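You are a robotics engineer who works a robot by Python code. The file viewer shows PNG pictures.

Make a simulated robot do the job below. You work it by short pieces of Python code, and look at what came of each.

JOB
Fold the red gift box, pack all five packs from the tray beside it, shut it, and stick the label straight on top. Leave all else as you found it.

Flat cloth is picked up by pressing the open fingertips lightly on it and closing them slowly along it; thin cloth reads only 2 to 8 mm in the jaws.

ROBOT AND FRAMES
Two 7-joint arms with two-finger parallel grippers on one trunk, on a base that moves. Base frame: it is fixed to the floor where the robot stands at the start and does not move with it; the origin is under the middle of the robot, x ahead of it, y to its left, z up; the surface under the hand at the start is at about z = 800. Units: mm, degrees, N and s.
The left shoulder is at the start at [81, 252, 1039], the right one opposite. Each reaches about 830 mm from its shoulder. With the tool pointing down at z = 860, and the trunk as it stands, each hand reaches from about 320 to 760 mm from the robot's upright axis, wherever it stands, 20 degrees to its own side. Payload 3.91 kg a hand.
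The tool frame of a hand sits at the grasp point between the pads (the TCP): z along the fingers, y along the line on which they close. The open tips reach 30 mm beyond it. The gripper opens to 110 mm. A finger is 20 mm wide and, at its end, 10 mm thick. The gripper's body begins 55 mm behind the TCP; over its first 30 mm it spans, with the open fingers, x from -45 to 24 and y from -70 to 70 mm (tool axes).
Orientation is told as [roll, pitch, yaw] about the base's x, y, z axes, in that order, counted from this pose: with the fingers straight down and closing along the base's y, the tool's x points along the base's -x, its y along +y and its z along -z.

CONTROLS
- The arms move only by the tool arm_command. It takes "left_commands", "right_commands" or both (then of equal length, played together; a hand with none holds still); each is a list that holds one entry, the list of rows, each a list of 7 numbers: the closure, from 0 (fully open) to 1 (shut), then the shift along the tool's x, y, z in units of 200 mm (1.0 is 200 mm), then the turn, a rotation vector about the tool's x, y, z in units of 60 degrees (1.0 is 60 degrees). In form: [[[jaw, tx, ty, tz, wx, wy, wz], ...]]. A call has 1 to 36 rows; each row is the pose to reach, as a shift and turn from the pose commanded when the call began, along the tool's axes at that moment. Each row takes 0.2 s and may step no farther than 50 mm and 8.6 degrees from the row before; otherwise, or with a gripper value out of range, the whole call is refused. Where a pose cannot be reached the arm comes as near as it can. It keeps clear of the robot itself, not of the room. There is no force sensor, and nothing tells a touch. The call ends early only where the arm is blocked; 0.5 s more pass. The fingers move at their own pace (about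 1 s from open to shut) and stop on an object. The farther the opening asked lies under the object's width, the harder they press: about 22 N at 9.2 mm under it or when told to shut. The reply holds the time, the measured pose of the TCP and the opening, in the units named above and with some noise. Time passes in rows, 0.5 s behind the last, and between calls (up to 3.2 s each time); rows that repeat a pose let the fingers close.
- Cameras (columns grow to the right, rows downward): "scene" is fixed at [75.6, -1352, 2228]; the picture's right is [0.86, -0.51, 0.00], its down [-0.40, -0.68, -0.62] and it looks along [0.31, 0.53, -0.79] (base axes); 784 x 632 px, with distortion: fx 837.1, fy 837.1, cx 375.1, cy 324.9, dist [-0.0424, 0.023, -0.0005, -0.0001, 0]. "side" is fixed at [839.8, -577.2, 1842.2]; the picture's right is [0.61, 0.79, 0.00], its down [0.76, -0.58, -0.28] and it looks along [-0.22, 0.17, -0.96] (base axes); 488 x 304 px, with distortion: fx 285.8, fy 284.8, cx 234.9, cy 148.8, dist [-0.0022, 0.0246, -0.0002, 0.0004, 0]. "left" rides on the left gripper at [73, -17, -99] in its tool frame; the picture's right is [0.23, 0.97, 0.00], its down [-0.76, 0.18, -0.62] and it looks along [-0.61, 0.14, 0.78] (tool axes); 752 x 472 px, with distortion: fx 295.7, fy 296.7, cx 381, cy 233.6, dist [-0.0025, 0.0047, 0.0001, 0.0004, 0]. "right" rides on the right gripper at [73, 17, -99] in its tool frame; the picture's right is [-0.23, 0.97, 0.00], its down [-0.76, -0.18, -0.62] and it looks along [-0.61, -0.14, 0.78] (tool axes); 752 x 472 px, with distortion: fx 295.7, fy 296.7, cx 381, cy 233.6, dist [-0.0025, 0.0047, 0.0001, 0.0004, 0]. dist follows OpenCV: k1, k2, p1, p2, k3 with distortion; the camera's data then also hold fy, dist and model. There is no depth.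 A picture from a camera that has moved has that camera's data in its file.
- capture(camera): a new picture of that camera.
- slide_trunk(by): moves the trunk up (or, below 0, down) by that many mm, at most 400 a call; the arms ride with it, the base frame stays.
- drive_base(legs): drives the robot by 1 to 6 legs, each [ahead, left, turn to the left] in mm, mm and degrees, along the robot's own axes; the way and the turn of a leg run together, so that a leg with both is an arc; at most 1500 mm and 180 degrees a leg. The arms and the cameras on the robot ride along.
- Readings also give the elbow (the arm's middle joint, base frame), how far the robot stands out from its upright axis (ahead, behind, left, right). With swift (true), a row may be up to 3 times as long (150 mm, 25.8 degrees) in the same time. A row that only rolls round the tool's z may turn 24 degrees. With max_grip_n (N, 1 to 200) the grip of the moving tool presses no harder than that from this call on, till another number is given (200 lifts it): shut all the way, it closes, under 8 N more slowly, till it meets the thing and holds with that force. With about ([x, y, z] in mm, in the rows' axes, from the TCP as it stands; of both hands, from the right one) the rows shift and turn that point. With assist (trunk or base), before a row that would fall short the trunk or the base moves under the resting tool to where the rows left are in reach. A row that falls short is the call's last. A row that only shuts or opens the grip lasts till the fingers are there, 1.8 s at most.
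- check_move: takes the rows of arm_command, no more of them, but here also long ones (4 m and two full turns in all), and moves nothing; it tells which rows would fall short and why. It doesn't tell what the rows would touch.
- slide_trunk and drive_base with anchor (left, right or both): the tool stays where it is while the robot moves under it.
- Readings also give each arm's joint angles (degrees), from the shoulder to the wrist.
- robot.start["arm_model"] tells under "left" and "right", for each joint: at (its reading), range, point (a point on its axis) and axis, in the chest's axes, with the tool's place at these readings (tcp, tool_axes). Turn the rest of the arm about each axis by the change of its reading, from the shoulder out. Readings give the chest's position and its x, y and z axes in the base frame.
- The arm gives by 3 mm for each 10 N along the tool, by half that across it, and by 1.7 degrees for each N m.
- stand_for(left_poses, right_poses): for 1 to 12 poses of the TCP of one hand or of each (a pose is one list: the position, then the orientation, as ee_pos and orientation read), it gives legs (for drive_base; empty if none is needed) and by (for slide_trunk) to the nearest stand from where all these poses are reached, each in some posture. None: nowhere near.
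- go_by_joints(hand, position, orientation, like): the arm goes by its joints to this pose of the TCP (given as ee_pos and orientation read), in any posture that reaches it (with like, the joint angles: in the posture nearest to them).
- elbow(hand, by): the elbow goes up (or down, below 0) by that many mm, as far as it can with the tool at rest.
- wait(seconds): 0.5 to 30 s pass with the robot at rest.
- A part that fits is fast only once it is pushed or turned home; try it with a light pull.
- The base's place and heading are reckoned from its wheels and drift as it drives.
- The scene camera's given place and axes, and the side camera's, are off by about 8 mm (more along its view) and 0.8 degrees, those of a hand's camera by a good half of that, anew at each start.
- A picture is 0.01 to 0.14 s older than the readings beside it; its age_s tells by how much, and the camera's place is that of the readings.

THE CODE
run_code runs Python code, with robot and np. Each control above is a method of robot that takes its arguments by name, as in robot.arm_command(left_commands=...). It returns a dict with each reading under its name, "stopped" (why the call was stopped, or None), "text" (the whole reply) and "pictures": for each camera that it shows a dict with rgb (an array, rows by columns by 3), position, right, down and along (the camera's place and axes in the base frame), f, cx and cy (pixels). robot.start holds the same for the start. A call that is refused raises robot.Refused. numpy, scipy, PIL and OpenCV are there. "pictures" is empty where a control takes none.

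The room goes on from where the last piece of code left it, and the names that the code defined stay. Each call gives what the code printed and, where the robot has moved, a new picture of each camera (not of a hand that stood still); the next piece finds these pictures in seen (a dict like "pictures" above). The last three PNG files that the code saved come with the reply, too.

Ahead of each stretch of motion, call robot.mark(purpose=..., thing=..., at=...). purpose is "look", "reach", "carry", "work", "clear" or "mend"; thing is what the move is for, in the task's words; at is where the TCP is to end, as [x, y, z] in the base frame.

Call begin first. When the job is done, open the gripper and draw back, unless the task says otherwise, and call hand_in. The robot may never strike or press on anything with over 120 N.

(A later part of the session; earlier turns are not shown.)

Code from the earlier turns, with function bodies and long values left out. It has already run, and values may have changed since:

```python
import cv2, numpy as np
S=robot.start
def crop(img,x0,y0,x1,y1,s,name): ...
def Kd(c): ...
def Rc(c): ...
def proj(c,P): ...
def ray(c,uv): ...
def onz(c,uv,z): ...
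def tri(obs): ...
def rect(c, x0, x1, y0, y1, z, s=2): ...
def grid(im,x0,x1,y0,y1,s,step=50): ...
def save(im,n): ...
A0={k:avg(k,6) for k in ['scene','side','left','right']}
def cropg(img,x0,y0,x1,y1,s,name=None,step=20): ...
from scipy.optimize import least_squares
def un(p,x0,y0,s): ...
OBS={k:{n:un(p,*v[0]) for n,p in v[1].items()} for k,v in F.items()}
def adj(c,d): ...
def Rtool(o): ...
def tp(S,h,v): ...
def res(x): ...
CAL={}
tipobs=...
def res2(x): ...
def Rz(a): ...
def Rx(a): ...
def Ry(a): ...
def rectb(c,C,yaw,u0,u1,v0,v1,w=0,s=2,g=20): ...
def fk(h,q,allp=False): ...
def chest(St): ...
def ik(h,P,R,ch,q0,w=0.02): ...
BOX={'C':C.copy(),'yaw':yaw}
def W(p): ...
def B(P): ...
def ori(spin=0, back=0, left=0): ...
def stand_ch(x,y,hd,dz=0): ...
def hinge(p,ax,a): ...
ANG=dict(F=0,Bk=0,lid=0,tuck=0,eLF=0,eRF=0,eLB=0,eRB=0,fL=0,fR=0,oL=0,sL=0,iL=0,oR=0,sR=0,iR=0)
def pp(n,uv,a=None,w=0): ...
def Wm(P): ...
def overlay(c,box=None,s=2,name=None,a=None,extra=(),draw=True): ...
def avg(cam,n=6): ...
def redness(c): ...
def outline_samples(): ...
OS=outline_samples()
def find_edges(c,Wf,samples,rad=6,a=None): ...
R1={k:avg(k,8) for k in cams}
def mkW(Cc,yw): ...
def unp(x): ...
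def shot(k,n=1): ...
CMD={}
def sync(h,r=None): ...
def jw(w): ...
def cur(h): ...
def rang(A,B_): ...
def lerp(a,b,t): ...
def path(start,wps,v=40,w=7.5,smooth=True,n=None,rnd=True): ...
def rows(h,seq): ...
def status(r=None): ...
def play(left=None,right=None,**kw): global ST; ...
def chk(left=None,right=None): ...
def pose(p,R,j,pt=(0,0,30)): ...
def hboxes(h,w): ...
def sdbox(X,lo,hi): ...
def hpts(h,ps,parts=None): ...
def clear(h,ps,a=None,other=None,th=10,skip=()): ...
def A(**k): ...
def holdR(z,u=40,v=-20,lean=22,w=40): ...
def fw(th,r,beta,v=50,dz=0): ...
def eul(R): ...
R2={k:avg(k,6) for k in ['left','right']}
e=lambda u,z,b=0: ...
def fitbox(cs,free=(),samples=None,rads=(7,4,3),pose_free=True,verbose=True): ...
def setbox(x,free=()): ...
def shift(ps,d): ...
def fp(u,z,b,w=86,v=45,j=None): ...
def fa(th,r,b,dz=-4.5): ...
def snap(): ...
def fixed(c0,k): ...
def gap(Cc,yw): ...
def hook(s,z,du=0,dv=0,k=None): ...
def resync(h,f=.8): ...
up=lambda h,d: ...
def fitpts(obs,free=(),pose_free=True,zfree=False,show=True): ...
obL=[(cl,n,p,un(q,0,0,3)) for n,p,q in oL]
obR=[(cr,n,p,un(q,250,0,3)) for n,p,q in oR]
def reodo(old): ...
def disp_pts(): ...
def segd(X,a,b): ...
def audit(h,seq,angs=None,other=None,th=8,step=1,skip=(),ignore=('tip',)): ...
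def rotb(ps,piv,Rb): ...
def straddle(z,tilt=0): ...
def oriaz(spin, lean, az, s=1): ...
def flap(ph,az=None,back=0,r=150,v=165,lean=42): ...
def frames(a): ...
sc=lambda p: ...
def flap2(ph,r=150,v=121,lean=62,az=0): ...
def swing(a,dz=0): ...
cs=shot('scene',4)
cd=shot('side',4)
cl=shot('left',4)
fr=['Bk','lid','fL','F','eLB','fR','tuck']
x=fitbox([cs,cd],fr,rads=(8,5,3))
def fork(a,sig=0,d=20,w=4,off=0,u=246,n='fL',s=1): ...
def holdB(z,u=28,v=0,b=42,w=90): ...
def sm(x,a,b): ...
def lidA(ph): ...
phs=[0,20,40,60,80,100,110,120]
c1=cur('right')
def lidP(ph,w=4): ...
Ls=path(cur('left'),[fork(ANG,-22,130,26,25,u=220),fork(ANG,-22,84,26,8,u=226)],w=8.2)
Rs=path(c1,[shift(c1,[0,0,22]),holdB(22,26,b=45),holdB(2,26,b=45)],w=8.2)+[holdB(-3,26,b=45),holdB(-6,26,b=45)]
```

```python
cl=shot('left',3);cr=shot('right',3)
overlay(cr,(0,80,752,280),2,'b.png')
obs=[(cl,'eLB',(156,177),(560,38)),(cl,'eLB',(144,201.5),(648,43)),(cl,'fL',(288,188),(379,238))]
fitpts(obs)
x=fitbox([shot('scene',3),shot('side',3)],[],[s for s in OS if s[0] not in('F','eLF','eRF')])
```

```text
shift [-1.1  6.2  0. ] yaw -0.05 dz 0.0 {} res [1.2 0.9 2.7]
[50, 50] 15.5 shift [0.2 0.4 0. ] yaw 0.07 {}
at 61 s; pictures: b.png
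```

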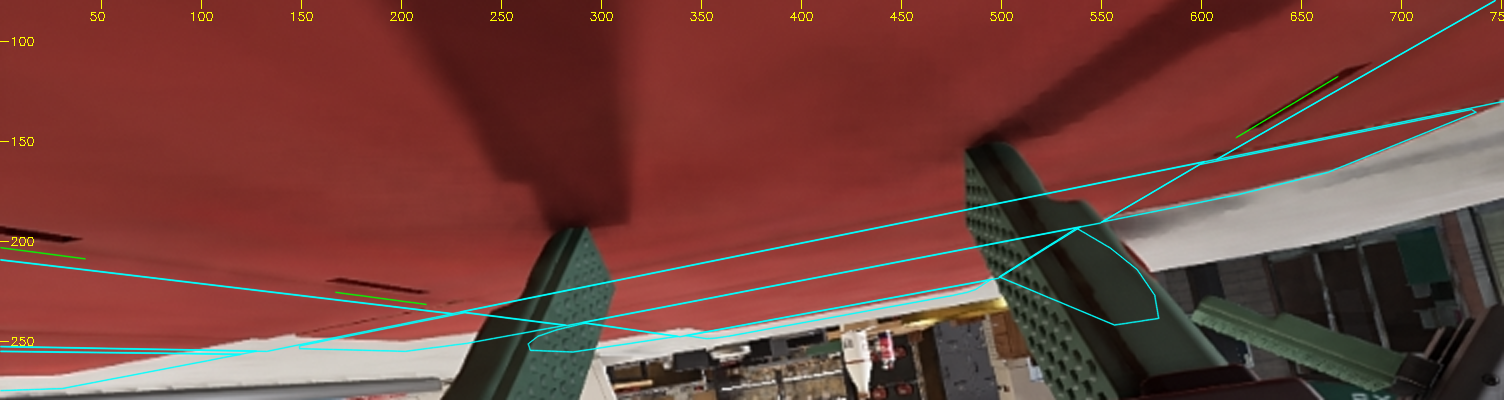

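```python
V=[]
def addview(h,c,grp,pts): V.append((h,c,grp,pts))
ca=lambda k,c:adj(c,CAL[k])
for h in ['left','right']:
    pts=[((43*(1 if n[2]=='B' else -1),121.5*(1 if n[1]=='L' else -1)),OBS[h][n]) for n in OBS[h] if n[0]=='s']+[((75*(1 if n[2]=='B' else -1),294*(1 if n[1]=='L' else -1)),OBS[h][n]) for n in OBS[h] if n[0]=='i']
    pts+=[(p,OBS[h][n]) for n,p in dict(eLF1=(-144,201.5),eLB1=(144,201.5),eRB1=(144,-201.5),fR1=(232,-188),fR2=(288,-188)).items() if n in OBS[h]]
    addview(h,ca(h,A0[h]),0,pts)
U=lambda l,*k:[(p,un(q,*k)) for p,q in l]
addview('left',ca('left',R1['left']),1,U([((-75,-294),(56,63)),((75,-294),(176,503)),((-75,294),(1676,464)),((75,294),(1438,742)),((-144,201.5),(1606,214)),((-43,-121.5),(618,303)),((43,-121.5),(604,518)),((-43,121.5),(1239,448))],100,0,3))
addview('right',ca('right',R1['right']),1,U([((-75,-294),(290,326)),((43,-121.5),(887,616))],500,0,4))
addview('right',ca('right',R2['right']),1,U([((60,121.5),(556,637)),((26,121.5),(646,621)),((-26,121.5),(791,594)),((-60,121.5),(886,573)),((75,294),(591,810)),((-75,294),(878,766)),((144,201.5),(414,763)),((-162,11),(1404,202)),((-162,-11),(1473,98)),((-162,125),(1196,521))],200,0,3))
addview('left',ca('left',R2['left']),1,U([((-162,-11),(797,254)),((-162,11),(922,279)),((-162,-125),(55,107)),((-162,125),(1510,386)),((-144,201.5),(1793,518)),((-60,-121.5),(309,545))],0,100,3))
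addview('left',obL[0][0],2,[(p,uv) for _,_,p,uv in obL]);addview('right',obR[0][0],2,[(p,uv) for _,_,p,uv in obR])
addview('left',cl,3,[((156,177),(560,38)),((144,201.5),(648,43))])
addview('right',cr,3,U([((26,-121.5),(332,280)),((60,-121.5),(424,292)),((-26,-121.5),(77,240)),((26,121.5),(1366,65)),((60,121.5),(1255,132))],0,80,2))
G0=np.array([[540.6,-211.3,-19.74],[545.4,-207.4,-19.1],[289.4,-300.65,.96],[*BOX['C'][:2],BOX['yaw']]])
def rr(x,raw=False):
    d={'left':x[:6],'right':x[6:12]};G=x[12:24].reshape(4,3);z=x[24];nz=x[28:].reshape(-1,6);r=[];out=[]
    for (h,c,g,pts),n in zip(V,nz):
        cc=adj(adj(c,d[h]),n);P=np.array([[*p,0] for p,_ in pts])
        e=proj(cc,mkW(np.r_[G[g,:2],z],G[g,2])(P))-np.array([q for _,q in pts]);out.append(np.linalg.norm(e,axis=1).round(1));r+=list(e.ravel()/1.0);r+=list(n/[.6,.6,.6,.12,.12,.12])
    hw,yy,zz=x[25:28]
    for h in d:
        c=adj(ca(h,A0[h]),d[h]);r+=list((CAL[h]+d[h])/[4,4,4,.5,.5,.5])
        for (sx,sy),uv in tipobs[h]: r+=list((proj(c,tp(S,h,[sx*hw,sy*yy,zz]))-uv)/1.5)
    r+=[(hw-10)/.5,(yy-55)/.7,(zz-30)/.7,(z-803.8)/.7]
    return out if raw else np.array(r)
sol=least_squares(rr,np.r_[np.zeros(12),G0.ravel(),804,10,55,30,np.zeros(6*len(V))],loss='soft_l1',x_scale='jac');x=sol.x
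print(sol.cost,x[:6],x[6:12],x[12:24].reshape(4,3)-G0,x[24:28]);print(rr(x,True));print(x[28:].reshape(-1,6))
```

```text
29.624460292047218 [-0.98 -0.6   1.67 -0.14 -0.24  0.23] [ 0.17 -2.14  2.39  0.47 -0.1   0.42] [[ 0.48  0.53  0.29]
 [-1.29  0.47  0.29]
 [ 0.26  0.19  0.19]
 [-0.4   3.97 -0.13]] [802.41   9.7   55.6   29.9 ]
[array([0.3, 0.1, 0.7, 0.3, 0.5, 0.1, 0.2, 0.5, 0.1, 0.4, 0.2]), array([0.3, 0.3, 0.2, 0.8, 0.4, 0.7]), array([0.7, 0.4, 0.2, 0.2, 0.5, 0.5, 0.3, 0.2]), array([1.7, 0.2]), array([0.2, 0.3, 0.6, 0.6, 0.8, 0.4, 0.2, 0.2, 0.5, 0.6]), array([0.7, 0.7, 0.9, 1.5, 0.7, 0.9]), array([1. , 0.6, 1.1, 0.6, 0.6, 0. , 0.5, 0.9, 1.7, 1.9]), array([0.3, 0.6, 0.4, 0.9, 0.9, 0.1, 2.8]), array([2.4, 1.4]), array([1. , 1.3, 0.8, 0.6, 1.1])]
[[-0.02  0.14 -0.02  0.05  0.01  0.02]
 [-0.03 -0.09 -0.03 -0.01  0.    0.03]
 [-0.13 -0.36  0.01 -0.07  0.05 -0.06]
 [ 0.33  0.18 -0.1   0.03 -0.08 -0.07]
 [-0.25  0.27  0.52  0.11  0.11 -0.01]
 [-0.61 -0.19 -0.42 -0.06  0.01  0.02]
 [-0.36 -0.2   0.14 -0.01  0.04  0.02]
 [ 0.36 -0.01 -0.11 -0.03 -0.05 -0.01]
 [-0.05 -0.28  0.12 -0.02  0.01  0.01]
 [ 0.4   0.71 -0.09  0.03 -0.07  0.05]]
at 61 s; pictures: none, as the robot has not moved
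```

```python
CAL['left']=CAL['left']+x[:6];CAL['right']=CAL['right']+x[6:12]
_shot=shot
def shot(k,n=1):
    c=_shot(k,n)
    if k in('left','right'): c['position']=c['position']+[0,0,1.5]
    return c
old=dict(BOX);setbox(x[21:24]);reodo(old)
CMD['left']=(CMD['left'][0]+[-1.2,-2.0,0],CMD['left'][1]);CMD['right']=(CMD['right'][0]+[-1,-.6,0],CMD['right'][1])
Ls=[fork(ANG,-22,72,26,8,u=229),fork(ANG,-22,50,24,7,u=235),fork(ANG,-22,30,16,4,u=241),fork(ANG,-22,22,8,1.5,u=244),fork(ANG,-22,21,4,0.5,u=244)]
Ls+=[lidP(p) for p in (2,6,12,19,26,33,40,45)]
robot.mark(purpose="work",thing="back wall and lid of the red gift box (fold up)",at=list(lidP(110)[0]))
play(Ls);
ANG.update(lidA(45));cs=shot('scene',2);overlay(cs,(100,170,420,500),3,'b.png')
```

```text
["left joints allow a turn about the tool's z of: [140.0, -220.0]"]
left box [181.5 164.4 124.9] err(box axes) [-0.2  0.9  0.2] rot [ 0.5 -0.2 -0. ] w 5.0 q [ 76  38 -46  74 126 -51 -32] elb [120 135 962]
right box [11.4 -4.3 27.1] err(box axes) [0.1 0.2 4.9] rot [ 0.1 -0.6 -0.3] w 89.3 q [  79   14  -83  113    8 -100   85] elb [ 164 -606  926]
t 63.9 stopped None
at 64 s; pictures: scene, left, side, b.png
```

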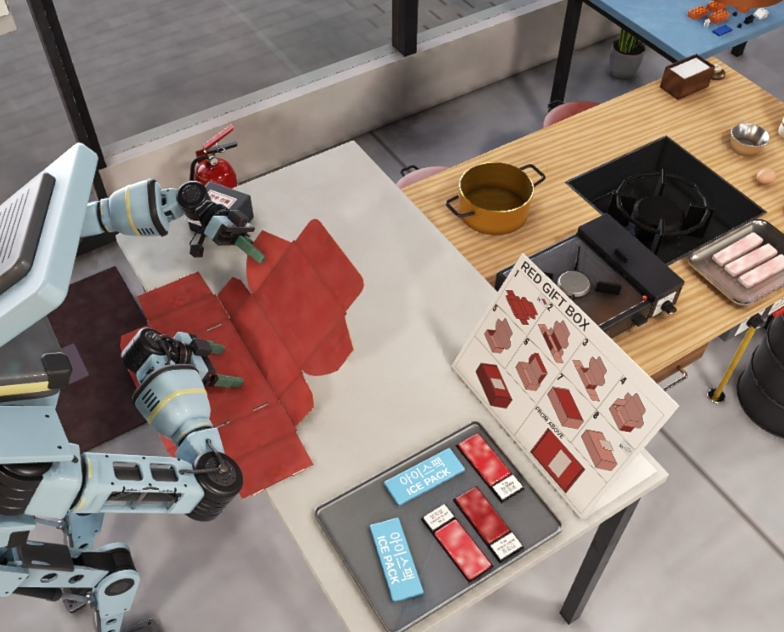

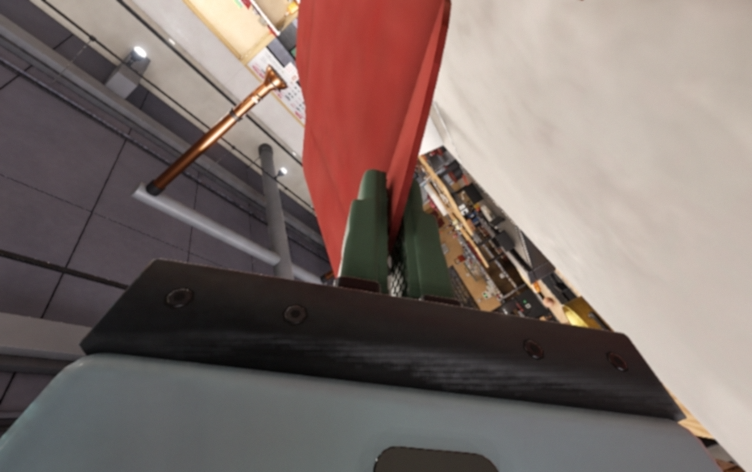

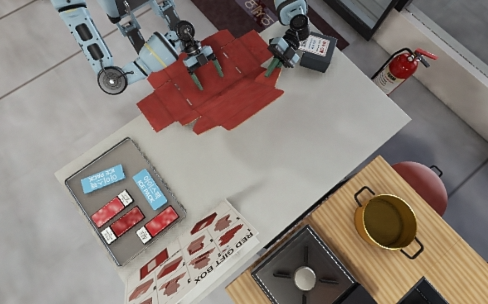

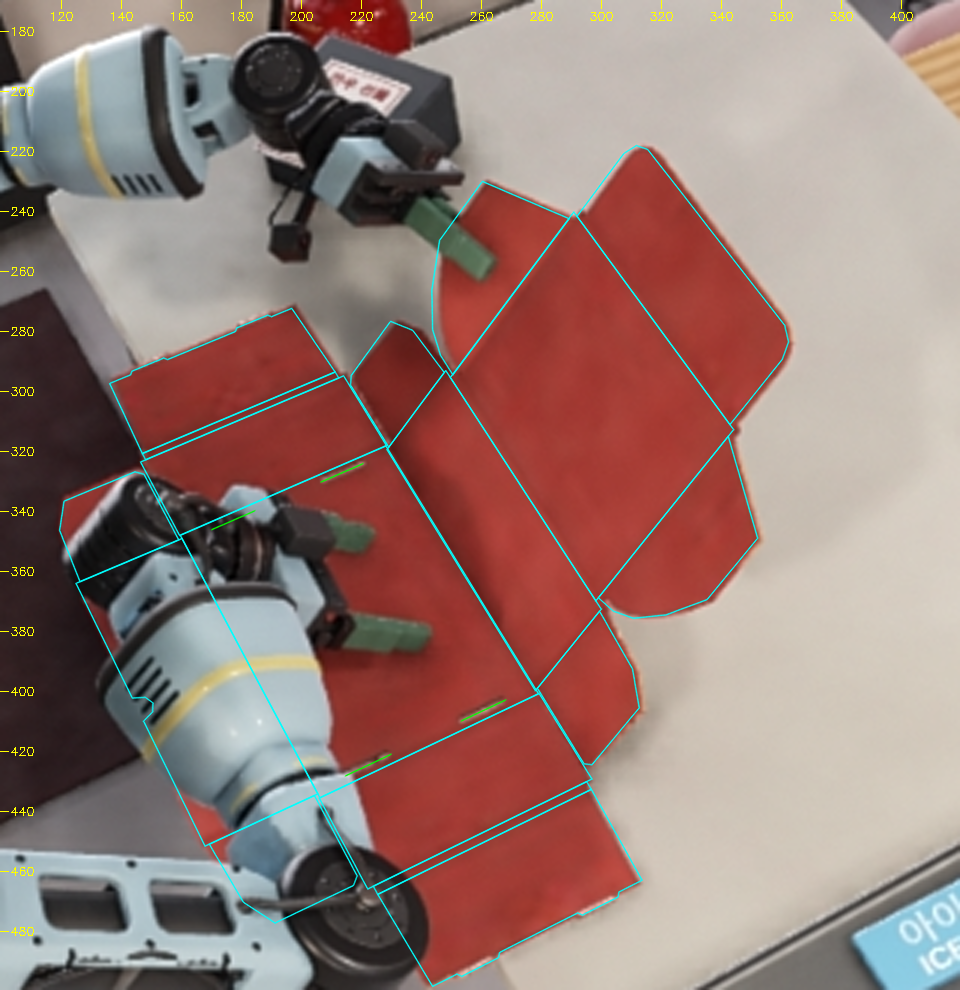

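```python
Ls=[lidP(p) for p in (49,55,61,67,73,79,85,91,97,103,108,111,112)]
print(max(rang(a[1],b[1]) for a,b in zip(Ls,Ls[1:])));chk(Ls)
play(Ls+[lidP(112,40),lidP(112,75),lidP(112,108),lidP(112,108)]);
ANG.update(lidA(112));cs=shot('scene',2);overlay(cs,(100,170,420,500),3,'b.png',A(Bk=95))
```

```text
7.3691402869178
13 rows: every row is in reach
["left joints allow a turn about the tool's z of: [110.0, -230.0]"]
left box [  9.4 162.6 162.6] err(box axes) [ 0.   0.8 -0.2] rot [0.3 0.  0.2] w 107.9 q [ 68  63 -44 123  98 -43 -55] elb [  24  235 1007]
right box [11.3 -3.9 27.2] err(box axes) [0.  0.6 5. ] rot [ 0.1 -0.5 -0.2] w 88.8 q [  79   14  -83  113    8 -100   85] elb [ 161 -605  926]
t 68.3 stopped None
at 68 s; pictures: scene, left, side, b.png
```

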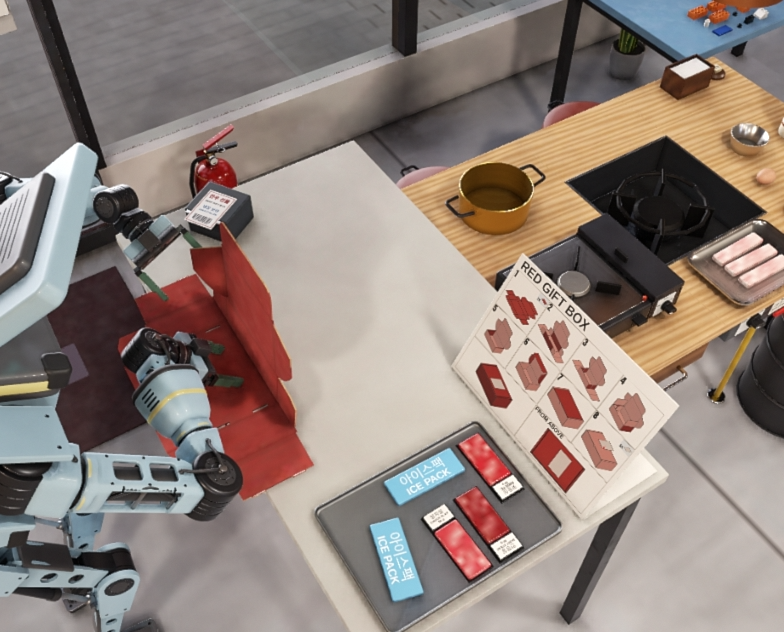

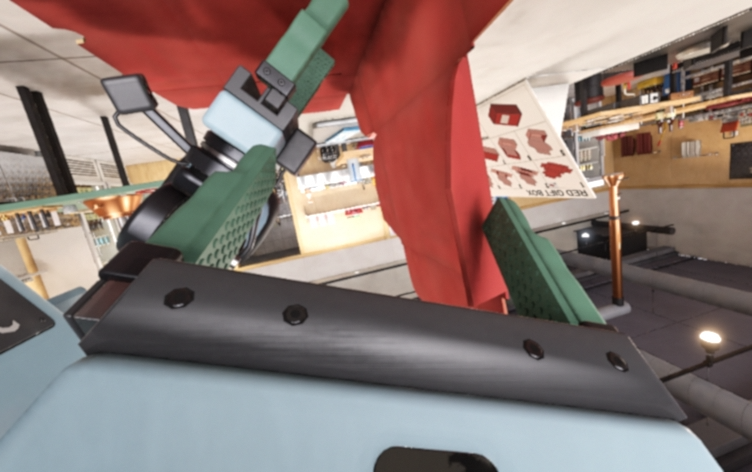

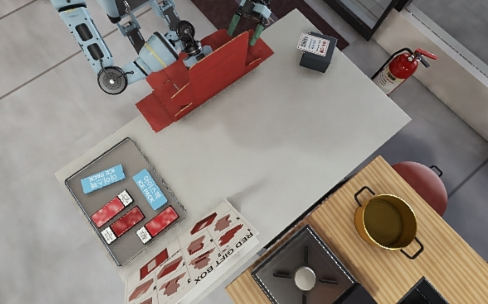

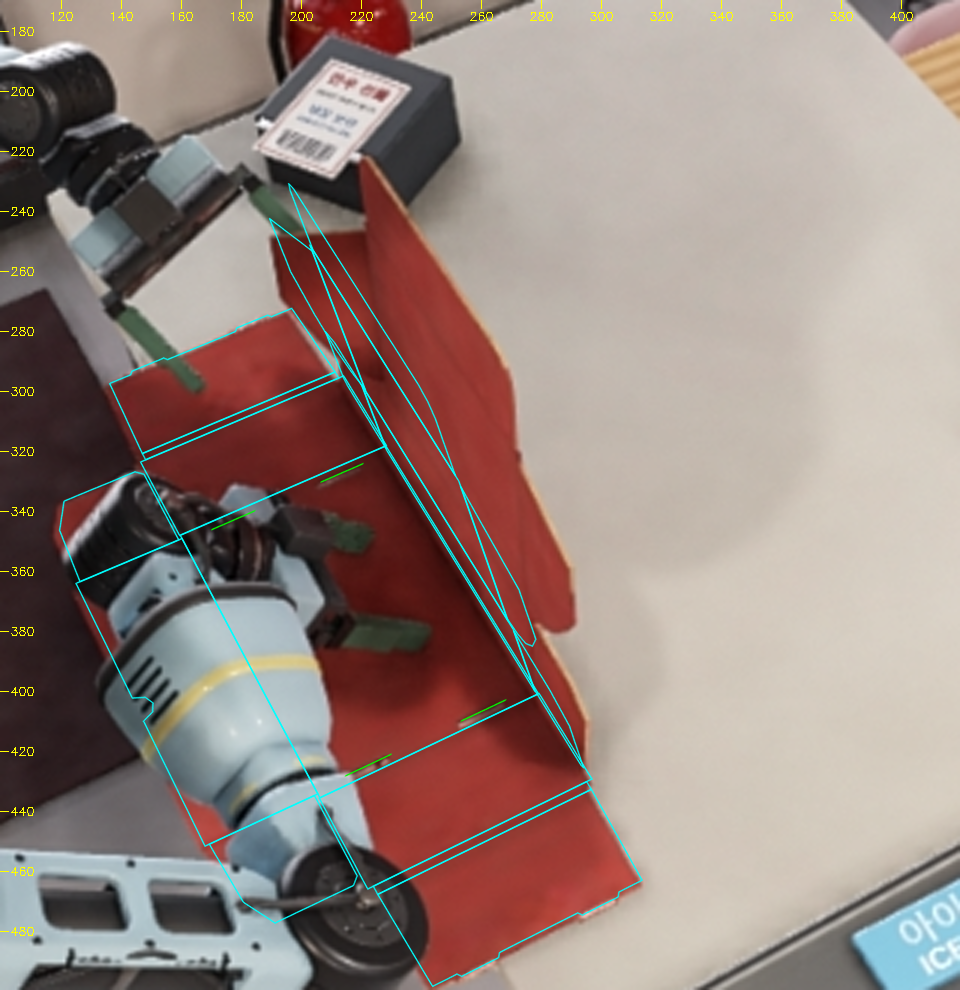

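```python
cs=shot('scene',4);cd=shot('side',4);cl=shot('left',2)
cropg(cd['rgb'],120,10,300,150,7,'a.png')
obs=[(cs,'fL',(288,188),sc((272,234))),(cs,'fL',(314,117),sc((365,231))),(cs,'tuck',(389,107),sc((362,158))),(cs,'eRB',(144,-201.5),sc((590,720))),(cs,'Bk',(161,-125),sc((538,625))),(cs,'fR',(288,-188),sc((571,571))),(cs,'lid',(320,-117),sc((519,456))),(cs,'fL',(232,188),sc((281,298)))]
ANG.update(Bk=80,lid=0,fL=45);fr=['Bk','lid','fL'];x=fitpts(obs,fr,pose_free=False);setbox(x,fr)
overlay(cs,(100,170,420,500),3,'b.png');overlay(cl,(150,0,700,320),2,'c.png')
print(clear('left',cur('left'),th=15))
```

```text
shift [-0. -0.  0.] yaw -0.09 dz -0.0 {'Bk': 82.3, 'lid': 4.6, 'fL': 47.3} res [2.5 1.4 2.2 2.2 3.9 3.1 1.4 1.4]
{'tip+:fL': -3.1, 'fin+:fL': 5.0, 'zmin': 115.1}
at 68 s; pictures: a.png, b.png, c.png
```

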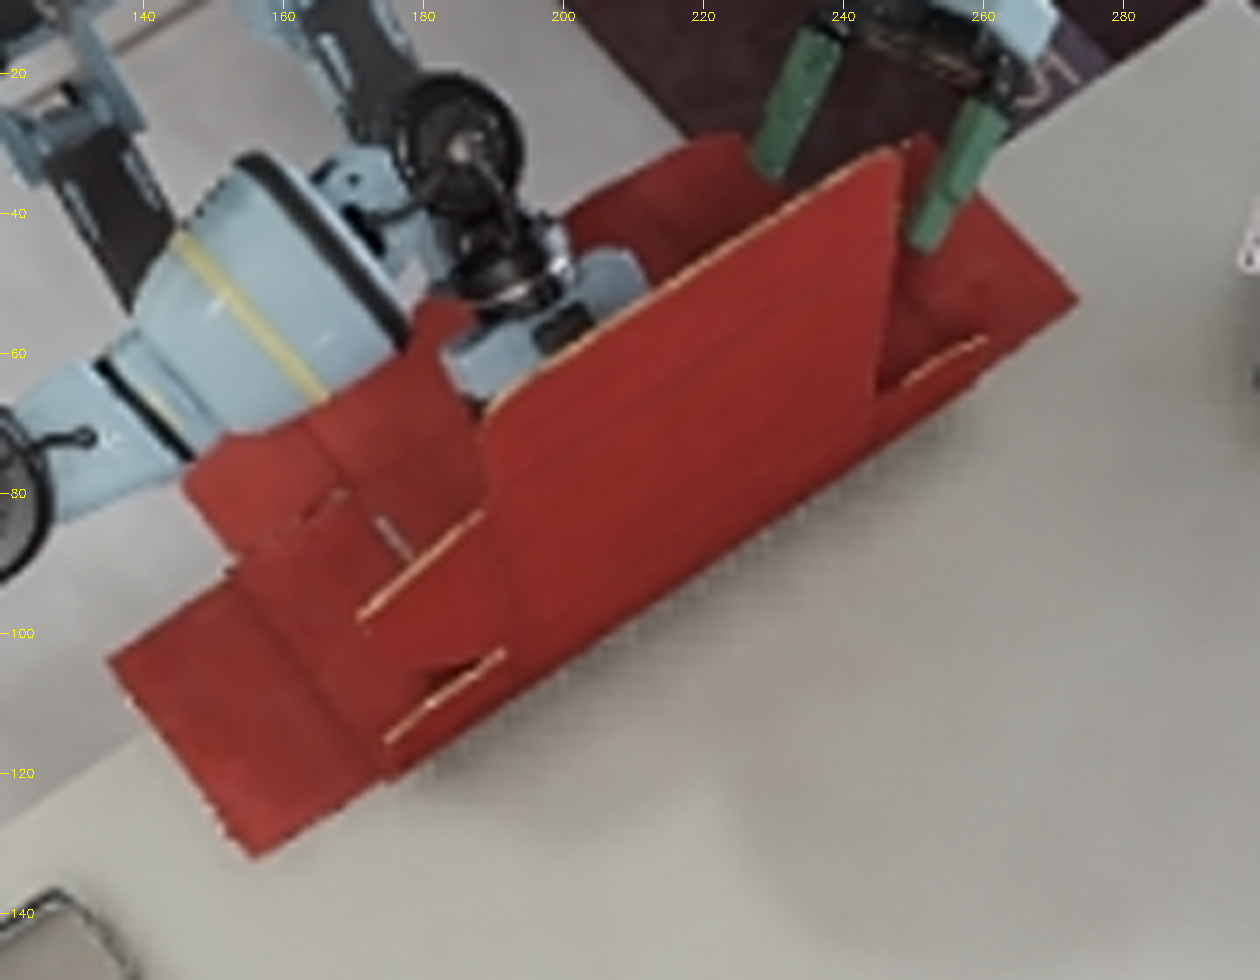

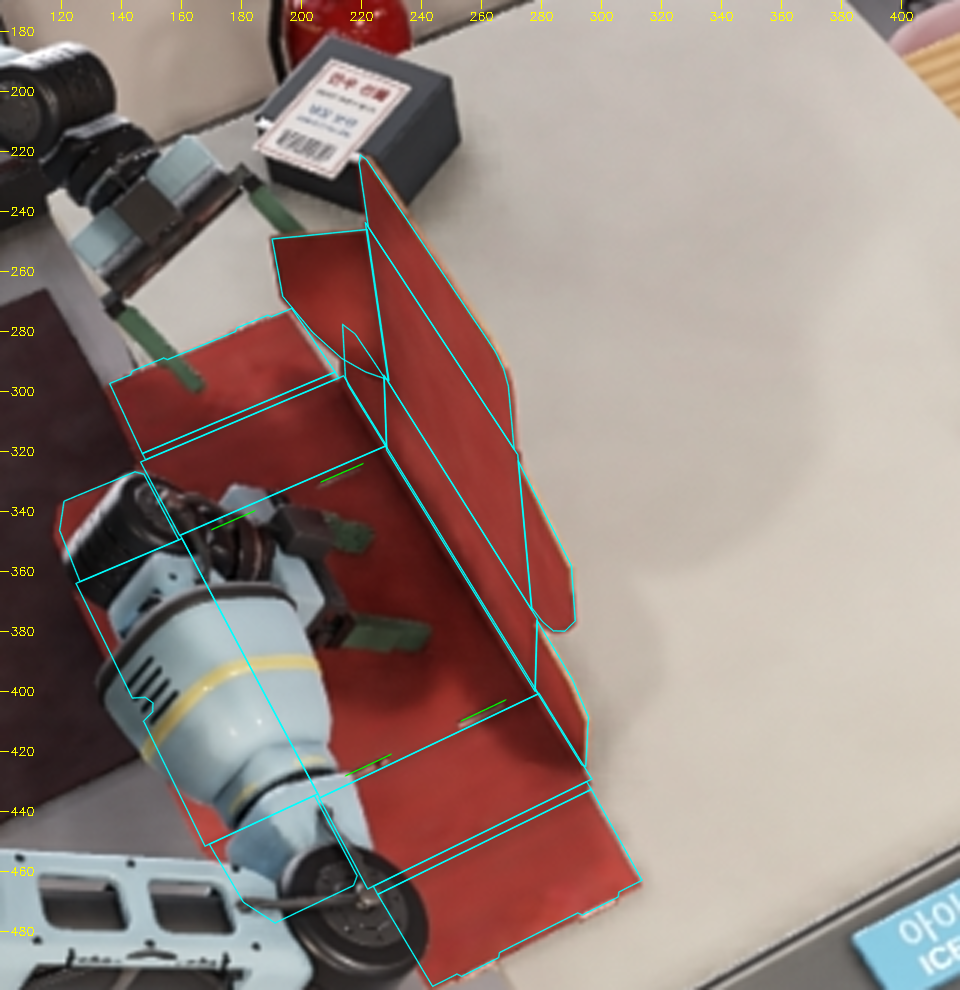

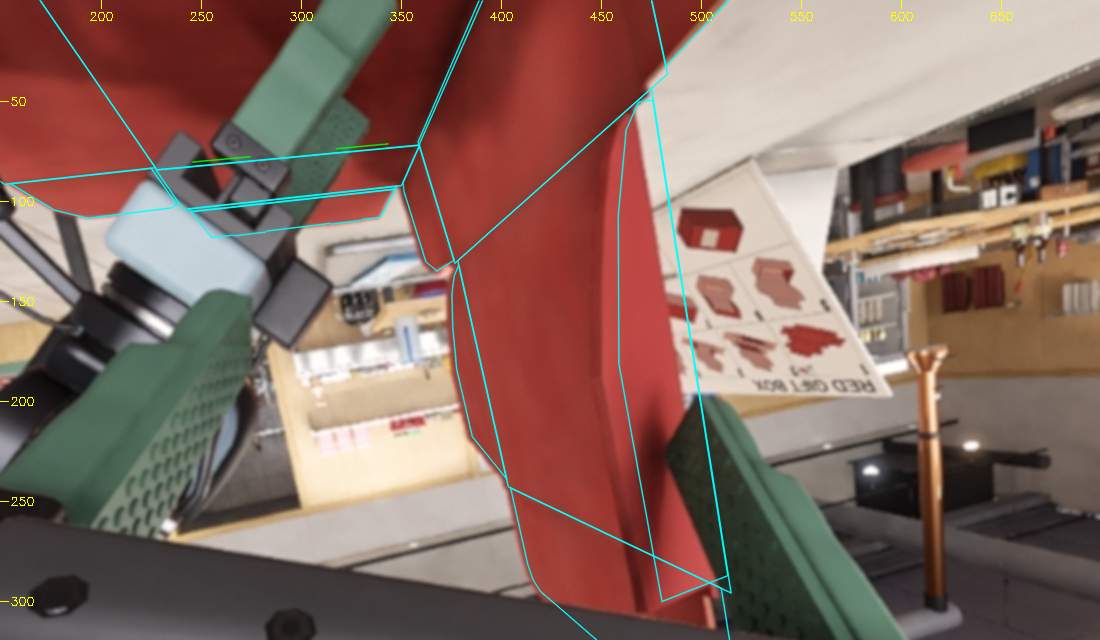

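```python
tg=fork(A(Bk=72,lid=0,fL=38),8,d=30,w=108,u=250)
Ls=path(cur('left'),[tg],v=25,w=7)
print(clear('left',tg,A(Bk=72,lid=0,fL=38),cur('right'),15),clear('left',tg,A(Bk=55,lid=0,fL=38),None,15))
chk(Ls);play(Ls);
cs=shot('scene',3);overlay(cs,(100,170,420,500),3,'b.png',A(Bk=65,lid=0,fL=38))
```

```text
{'zmin': 116.8} {'tip+:fL': 12.4, 'zmin': 116.8}
8 rows: every row is in reach
["left joints allow a turn about the tool's z of: [160.0, -180.0]"]
left box [100.4 164.8 175.5] err(box axes) [0.1 0.5 1.1] rot [-0.3 -0.1 -0.3] w 107.7 q [ 71  55 -46 112  89 -32  -7] elb [ 54 210 991]
right box [11.2 -3.9 27.2] err(box axes) [-0.1  0.6  5. ] rot [ 0.1 -0.5 -0.2] w 88.8 q [  79   14  -83  113    8 -100   85] elb [ 162 -606  927]
t 70.3 stopped None
at 70 s; pictures: scene, left, side, b.png
```

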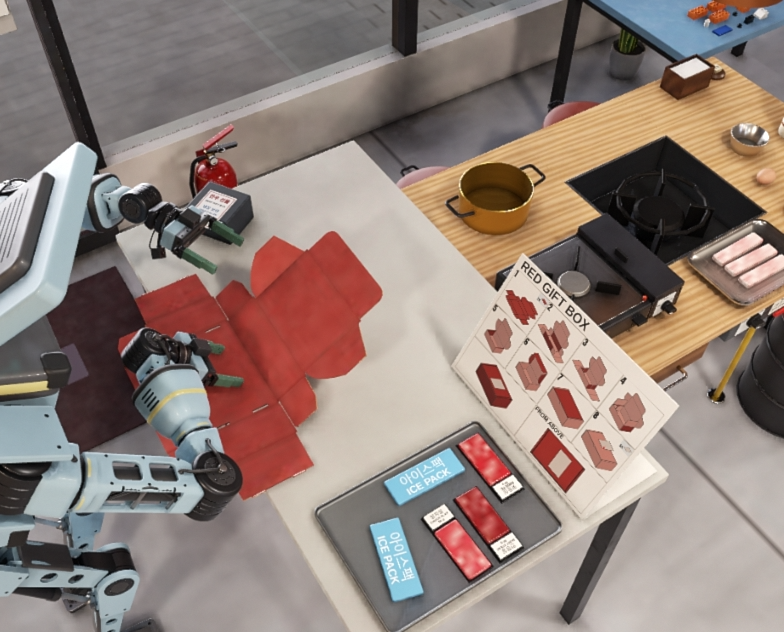

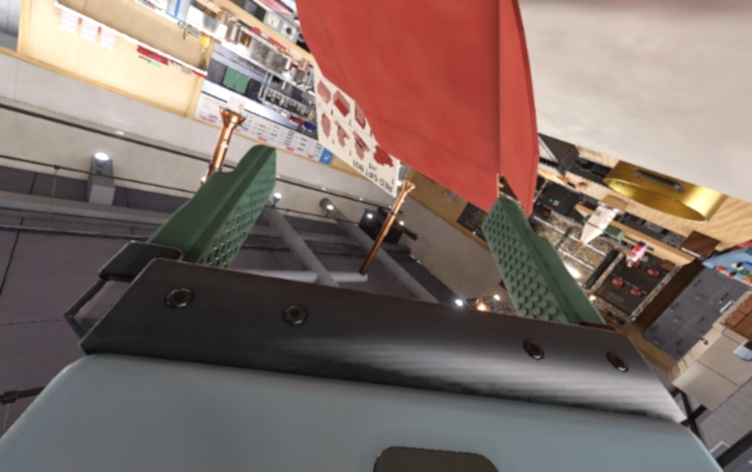

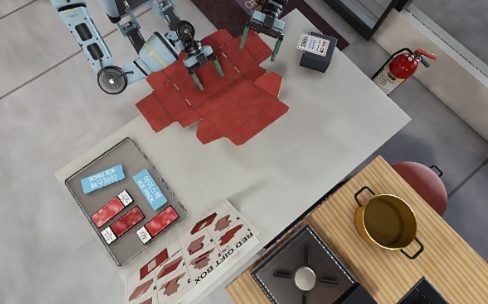

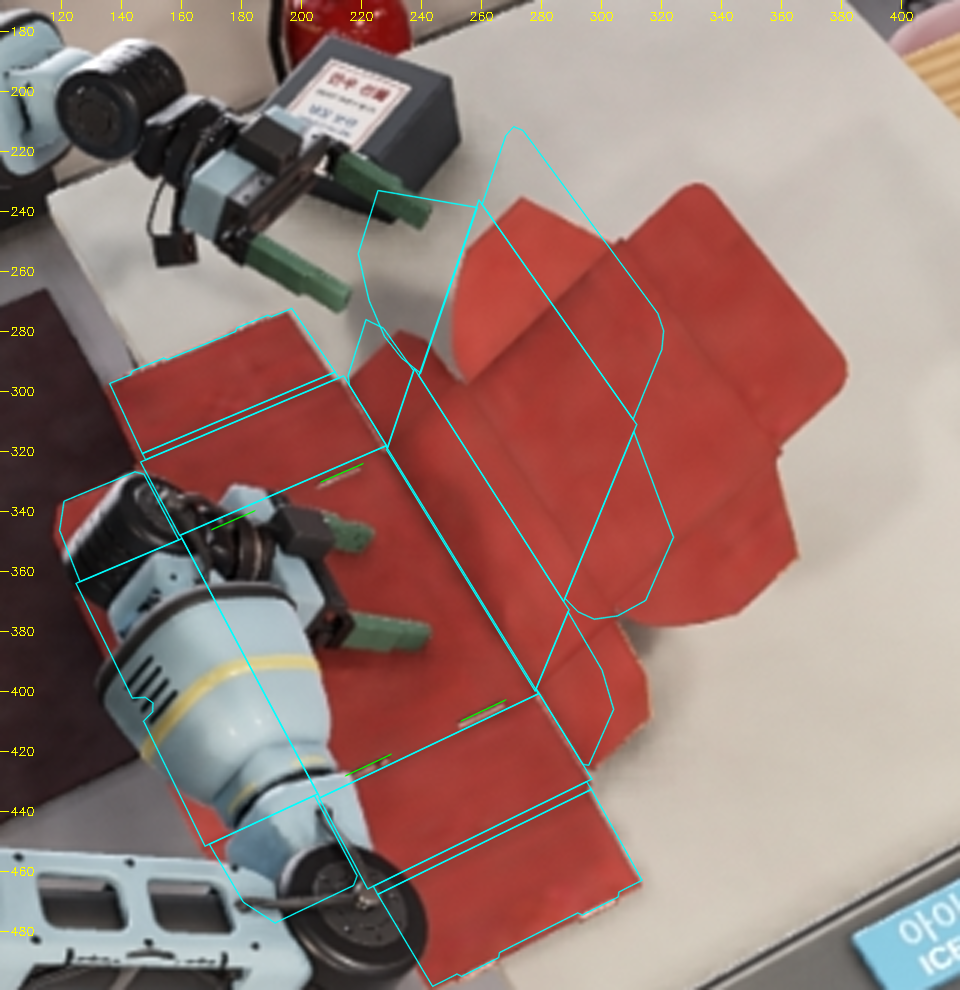

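```python
OS2=[s for s in OS if s[0] not in('F','eLF','eRF')]
ANG.update(Bk=31,lid=0,fL=42)
cs=shot('scene',4);cd=shot('side',4)
fr=['Bk','lid','fL','fR','tuck','eLB','eRB'];x=fitbox([cs,cd],fr,OS2,rads=(8,5,3,3));setbox(x,fr)
overlay(cs,(100,200,420,500),3,'b.png');overlay(cd,(120,10,310,170),6,'a.png')
```

```text
[46, 45] 19.3 shift [-2.9 -3.4  0. ] yaw 0.1 {'Bk': np.float64(32.2), 'lid': np.float64(-0.4), 'fL': np.float64(42.0), 'fR': np.float64(-0.6), 'tuck': np.float64(-2.8), 'eLB': np.float64(1.2), 'eRB': np.float64(-0.3)}
at 70 s; pictures: b.png, a.png
```

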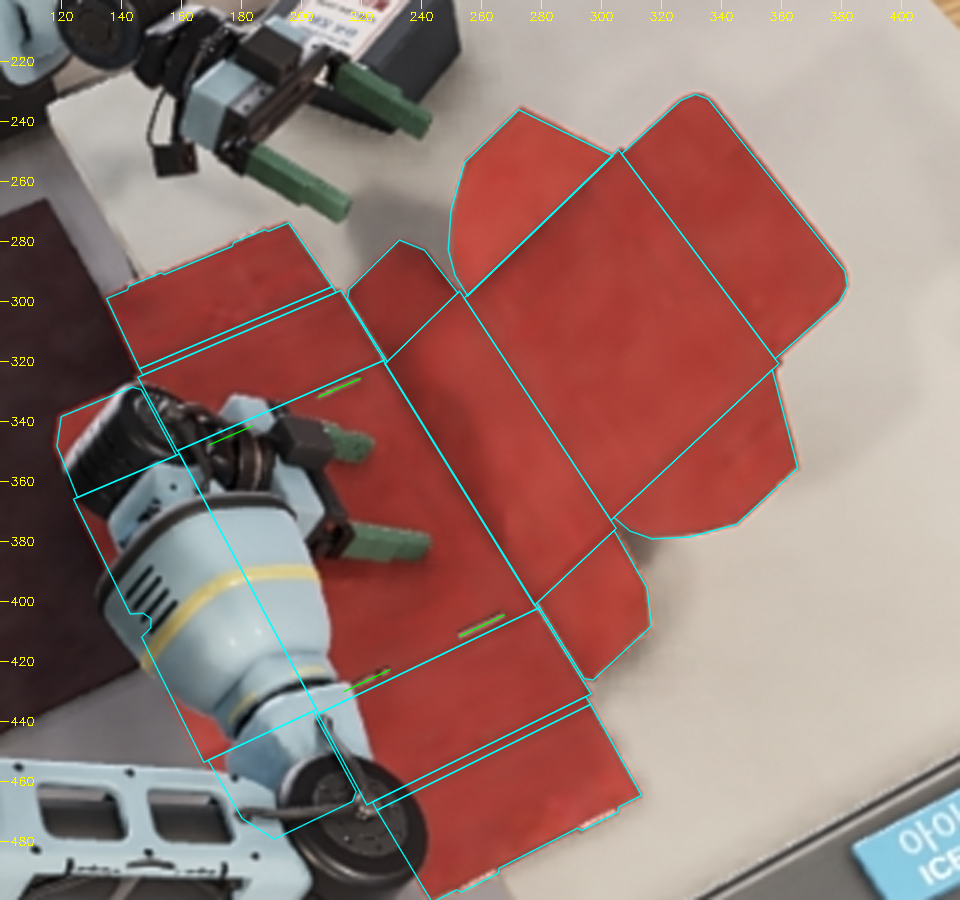

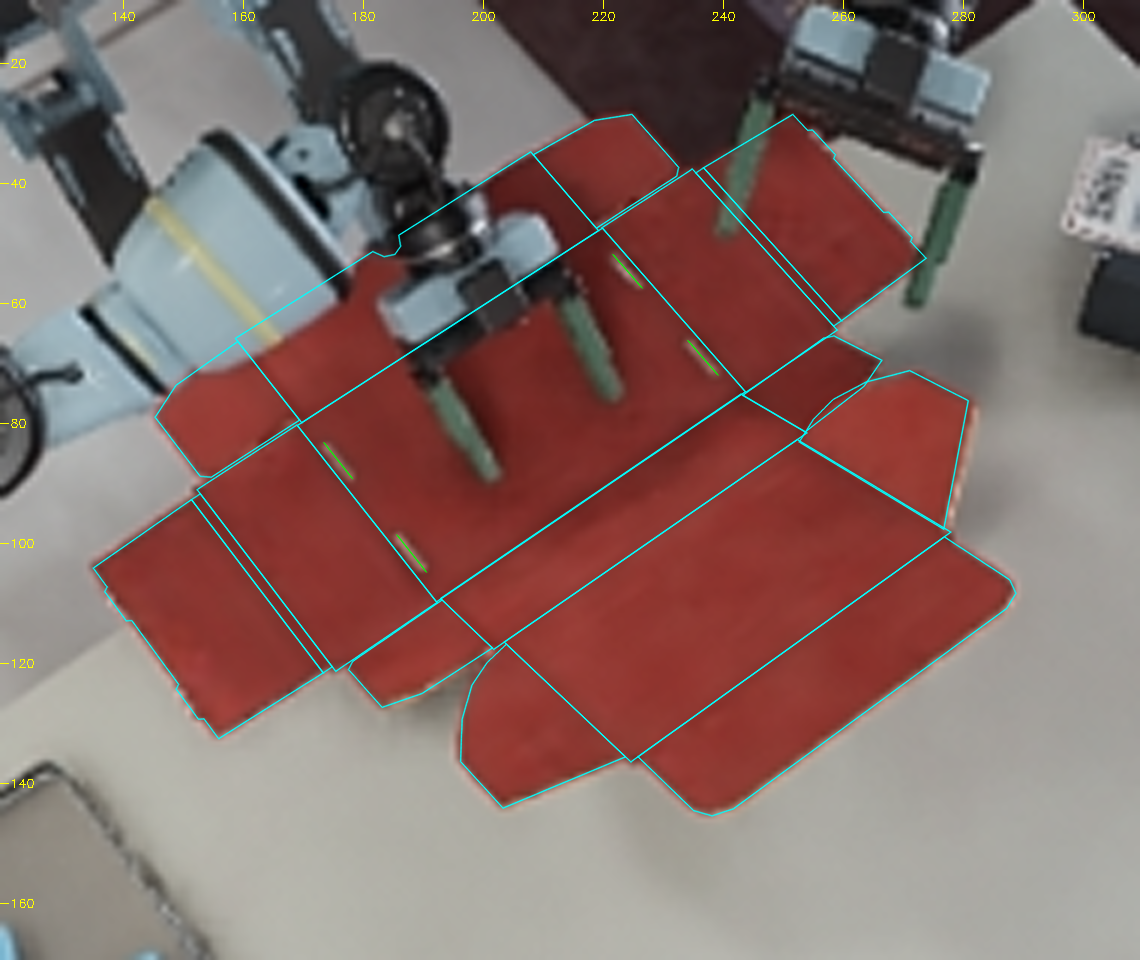

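```python
ANG.update(lid=0,fR=0,tuck=0,eLB=0,eRB=0);E_=-33.
def holdS(z,s=-1,u=22,v=240,lean=15,w=76): return pose([u,s*v,z],ori(-90*s,0,s*lean),jw(w),(10,0,30))
def lidF(ph,r=122,v=98,off=14):
    t=np.radians(ph);lean=65-30*sm(ph,105,165);az=12*(1-sm(ph,25,70))
    return pose([81.5+r*np.cos(t)+off*np.sin(t),v,r*np.sin(t)-off*np.cos(t)],oriaz(90,lean,az),1,(0,0,30))
phs=[30,45,60,80,100,120,140,155,170]
audit('left',[lidF(p) for p in phs],[A(Bk=p+(6 if p<70 else 2),fL=42 if p<160 else 10) for p in phs],holdS(0),ignore=('zz',))
audit('right',[holdS(0)]*5,[A(Bk=p) for p in (60,90,120,150,170)],th=20)
```

```text
0 ik 0.0 50 elz 950 {'tip+:lid': 1.7, 'fin+:lid': -1.2, 'tip-:lid': 7.0, 'fin-:lid': 6.5, 'body:fL': -0.5, 'tip+:fL': 1.7, 'fin+:fL': -1.2, 'car+:fL': 6.1, 'tip-:fL': 7.0, 'fin-:fL': 6.5, 'zmin': 39.8, 'fore': 80, 'disp': 28}
1 ik 0.0 47 elz 954 {'tip+:lid': 3.6, 'fin+:lid': 0.2, 'body:fL': -2.5, 'cam:fL': 2.3, 'tip+:fL': 3.6, 'fin+:fL': 0.2, 'zmin': 67.3, 'fore': 101}
2 ik 0.0 42 elz 960 {'fin+:lid': 3.4, 'body:fL': -3.5, 'fin+:fL': 3.4, 'zmin': 89.6, 'fore': 97}
3 ik 0.0 43 elz 955 {'tip+:lid': 5.4, 'fin+:lid': 1.5, 'body:fL': -3.0, 'tip+:fL': 5.4, 'fin+:fL': 1.5, 'zmin': 108.7, 'fore': 101}
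4 ik 0.0 47 elz 949 {'tip+:lid': 6.9, 'fin+:lid': 7.4, 'body:fL': 4.0, 'fin+:fL': 7.4, 'zmin': 113.5, 'fore': 107}
5 ik 0.0 39 elz 957 {'tip+:lid': 5.7, 'zmin': 104.0, 'fore': 118}
6 ik 0.0 29 elz 1002 {'tip+:lid': 7.5, 'zmin': 81.9, 'fore': 151}
7 ik 0.0 22 elz 994 {'zmin': 58.2, 'fore': 158}
8 ik 0.0 24 elz 905 {'zmin': 29.2, 'fore': 107}
0 ik 0.0 36 elz 1064 {'zmin': 0.0, 'fore': 170}
1 ik 0.0 36 elz 1063 {'zmin': 0.0, 'fore': 139}
2 ik 0.0 36 elz 1063 {'zmin': 0.0, 'fore': 108}
3 ik 0.0 36 elz 1062 {'zmin': 0.0, 'fore': 151}
4 ik 0.0 36 elz 1061 {'zmin': 0.0, 'fore': 169}
at 70 s; pictures: none, as the robot has not moved
```

```python
def lidF(ph,r=122,v=101,off=12,back=0):
    t=np.radians(ph);lean=68-33*sm(ph,105,165);az=12*(1-sm(ph,25,70))
    return pose([81.5+r*np.cos(t)+off*np.sin(t),v,r*np.sin(t)-off*np.cos(t)],oriaz(90,lean,az),1,(0,0,30+back))
c0=cur('left');c1=cur('right')
p1=shift(lerp(c0,lidF(24,back=105),.45),[0,25,25])
Ls=path(c0,[(p1[0],p1[1],.8),lidF(24,back=100)],w=8.2)
Rs=path(c1,[shift(c1,[-5,-10,35]),shift(holdS(40),[0,20,0]),holdS(3)],w=8.2)+[holdS(-3),holdS(-7.5)]
Ls=Ls+path(Ls[-1],[lidF(24)],v=30)
audit('left',Ls,None,Rs,step=3);audit('right',Rs,None,Ls,step=4);chk(Ls,Rs)
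```

```text
0 ik 0.0 32 elz 992 {'zmin': 119.5, 'fore': 171}
3 ik 0.0 36 elz 998 {'zmin': 121.0, 'fore': 182}
6 ik 0.0 42 elz 1000 {'zmin': 117.9, 'fore': 188}
9 ik 0.0 49 elz 997 {'zmin': 116.0, 'fore': 187}
12 ik 0.0 55 elz 979 {'zmin': 99.1, 'fore': 173}
15 ik 0.0 48 elz 962 {'zmin': 88.4, 'fore': 152}
18 ik 0.0 44 elz 949 {'zmin': 73.6, 'fore': 130, 'disp': 30}
21 ik 0.0 43 elz 940 {'zmin': 61.2, 'fore': 109, 'disp': 16}
24 ik 0.0 46 elz 928 {'fin+:fL': 5.4, 'zmin': 33.1, 'fore': 63, 'disp': 5}
25 ik 0.0 45 elz 927 {'fin+:lid': 2.7, 'body:fL': 7.8, 'fin+:fL': 2.4, 'zmin': 29.4, 'fore': 59, 'disp': 5}
0 ik 0.0 22 elz 1053 {'zmin': 15.2, 'fore': 133}
4 ik 0.0 18 elz 1053 {'zmin': 26.9, 'fore': 161}
8 ik 0.0 23 elz 1072 {'zmin': 31.0, 'fore': 183}
12 ik 0.0 35 elz 1079 {'zmin': 16.6, 'fore': 184}
15 ik 0.0 36 elz 1066 {'zmin': -7.5, 'fore': 165}
26 rows: every row is in reach
at 70 s; pictures: scene, side
```

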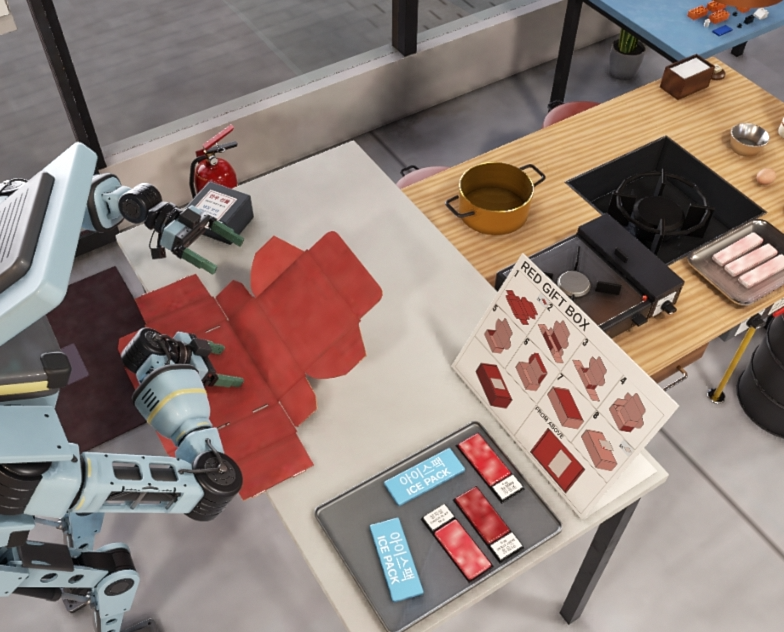

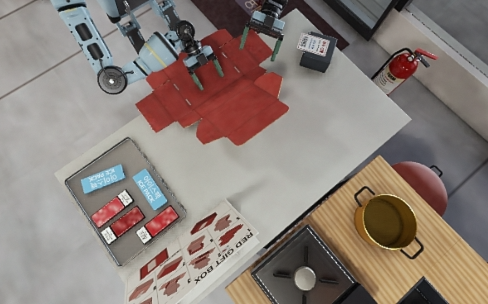

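```python
def lidF(ph,r=142,v=101,off=12,back=0):
    t=np.radians(ph);lean=61+7*sm(ph,28,60)-33*sm(ph,105,165);az=14*(1-sm(ph,25,70))
    return pose([81.5+r*np.cos(t)+off*np.sin(t),v,r*np.sin(t)-off*np.cos(t)],oriaz(90,lean,az),1,(0,0,30+back))
pre=shift(lidF(25),[-15,92,18])
p1=shift(lerp(c0,pre,.45),[0,25,25])
Ls=path(c0,[(p1[0],p1[1],.8),pre],w=8.4);Ls=Ls+path(Ls[-1],[lidF(25)],v=35)
audit('left',Ls[-9:],None,Rs[-1],step=2,ignore=('zz',))
```

```text
0 ik 0.0 52 elz 984 {'zmin': 77.3, 'fore': 157}
2 ik 0.0 47 elz 973 {'zmin': 66.1, 'fore': 141, 'disp': 35}
4 ik 0.0 45 elz 968 {'zmin': 58.4, 'fore': 131, 'disp': 20}
6 ik 0.0 48 elz 960 {'zmin': 48.8, 'fore': 106, 'disp': 30}
8 ik 0.0 47 elz 956 {'tip+:lid': 3.0, 'fin+:lid': -0.5, 'body:fL': -6.3, 'tip+:fL': 3.0, 'fin+:fL': -0.5, 'car+:fL': 4.2, 'fin-:fL': 8.0, 'zmin': 40.4, 'fore': 91}
at 70 s; pictures: none, as the robot has not moved
```

```python
robot.mark(purpose="reach",thing="lid of the red gift box (get under it), side wall (hold down)",at=list(lidF(25)[0]))
Ls[-1]=lidF(25,v=104)
play(Ls,Rs);
robot.mark(purpose="work",thing="back wall of the red gift box (crease it)",at=list(lidF(140)[0]))
Ls=[lidF(p,v=103 if p<50 else 101) for p in (28,34,43,54,66,78,90,102,113,123,132,138,141)]
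chk(Ls);play(Ls);
ANG.update(Bk=141);cs=shot('scene',2);overlay(cs,(60,220,380,520),3,'b.png')
```

```text
["left joints allow a turn about the tool's z of: [280.0, -80.0]", "right joints allow a turn about the tool's z of: [210.0, -130.0]"]
left box [208.1 131.5  63.3] err(box axes) [-0.8  2.  -0.3] rot [-0.3 -0.1  0. ] w 0.0 q [ 85  28 -56  60 113 -58 109] elb [164  87 978]
right box [  23.8 -238.9   30.1] err(box axes) [ 1.8 -0.8  6.1] rot [ 0.1 -0.1 -0. ] w 76.2 q [ 96  56 -81 108  85 -73 -40] elb [ 103 -811 1051]
t 75.6 stopped None
13 rows: every row is in reach
["left joints allow a turn about the tool's z of: [310.0, -30.0]"]
left box [-20.5 125.5 121.6] err(box axes) [0.8 2.7 2.3] rot [-0.1 -0.1  0.3] w 0.0 q [ 84  55 -62 119 100 -59 142] elb [  83  206 1018]
right box [  22.3 -238.4   29.7] err(box axes) [ 0.3 -0.3  5.7] rot [ 0.4 -0.1  0.4] w 76.2 q [ 96  55 -81 108  85 -73 -40] elb [ 100 -810 1053]
t 78.6 stopped None
at 79 s; pictures: scene, right, left, side, b.png
```

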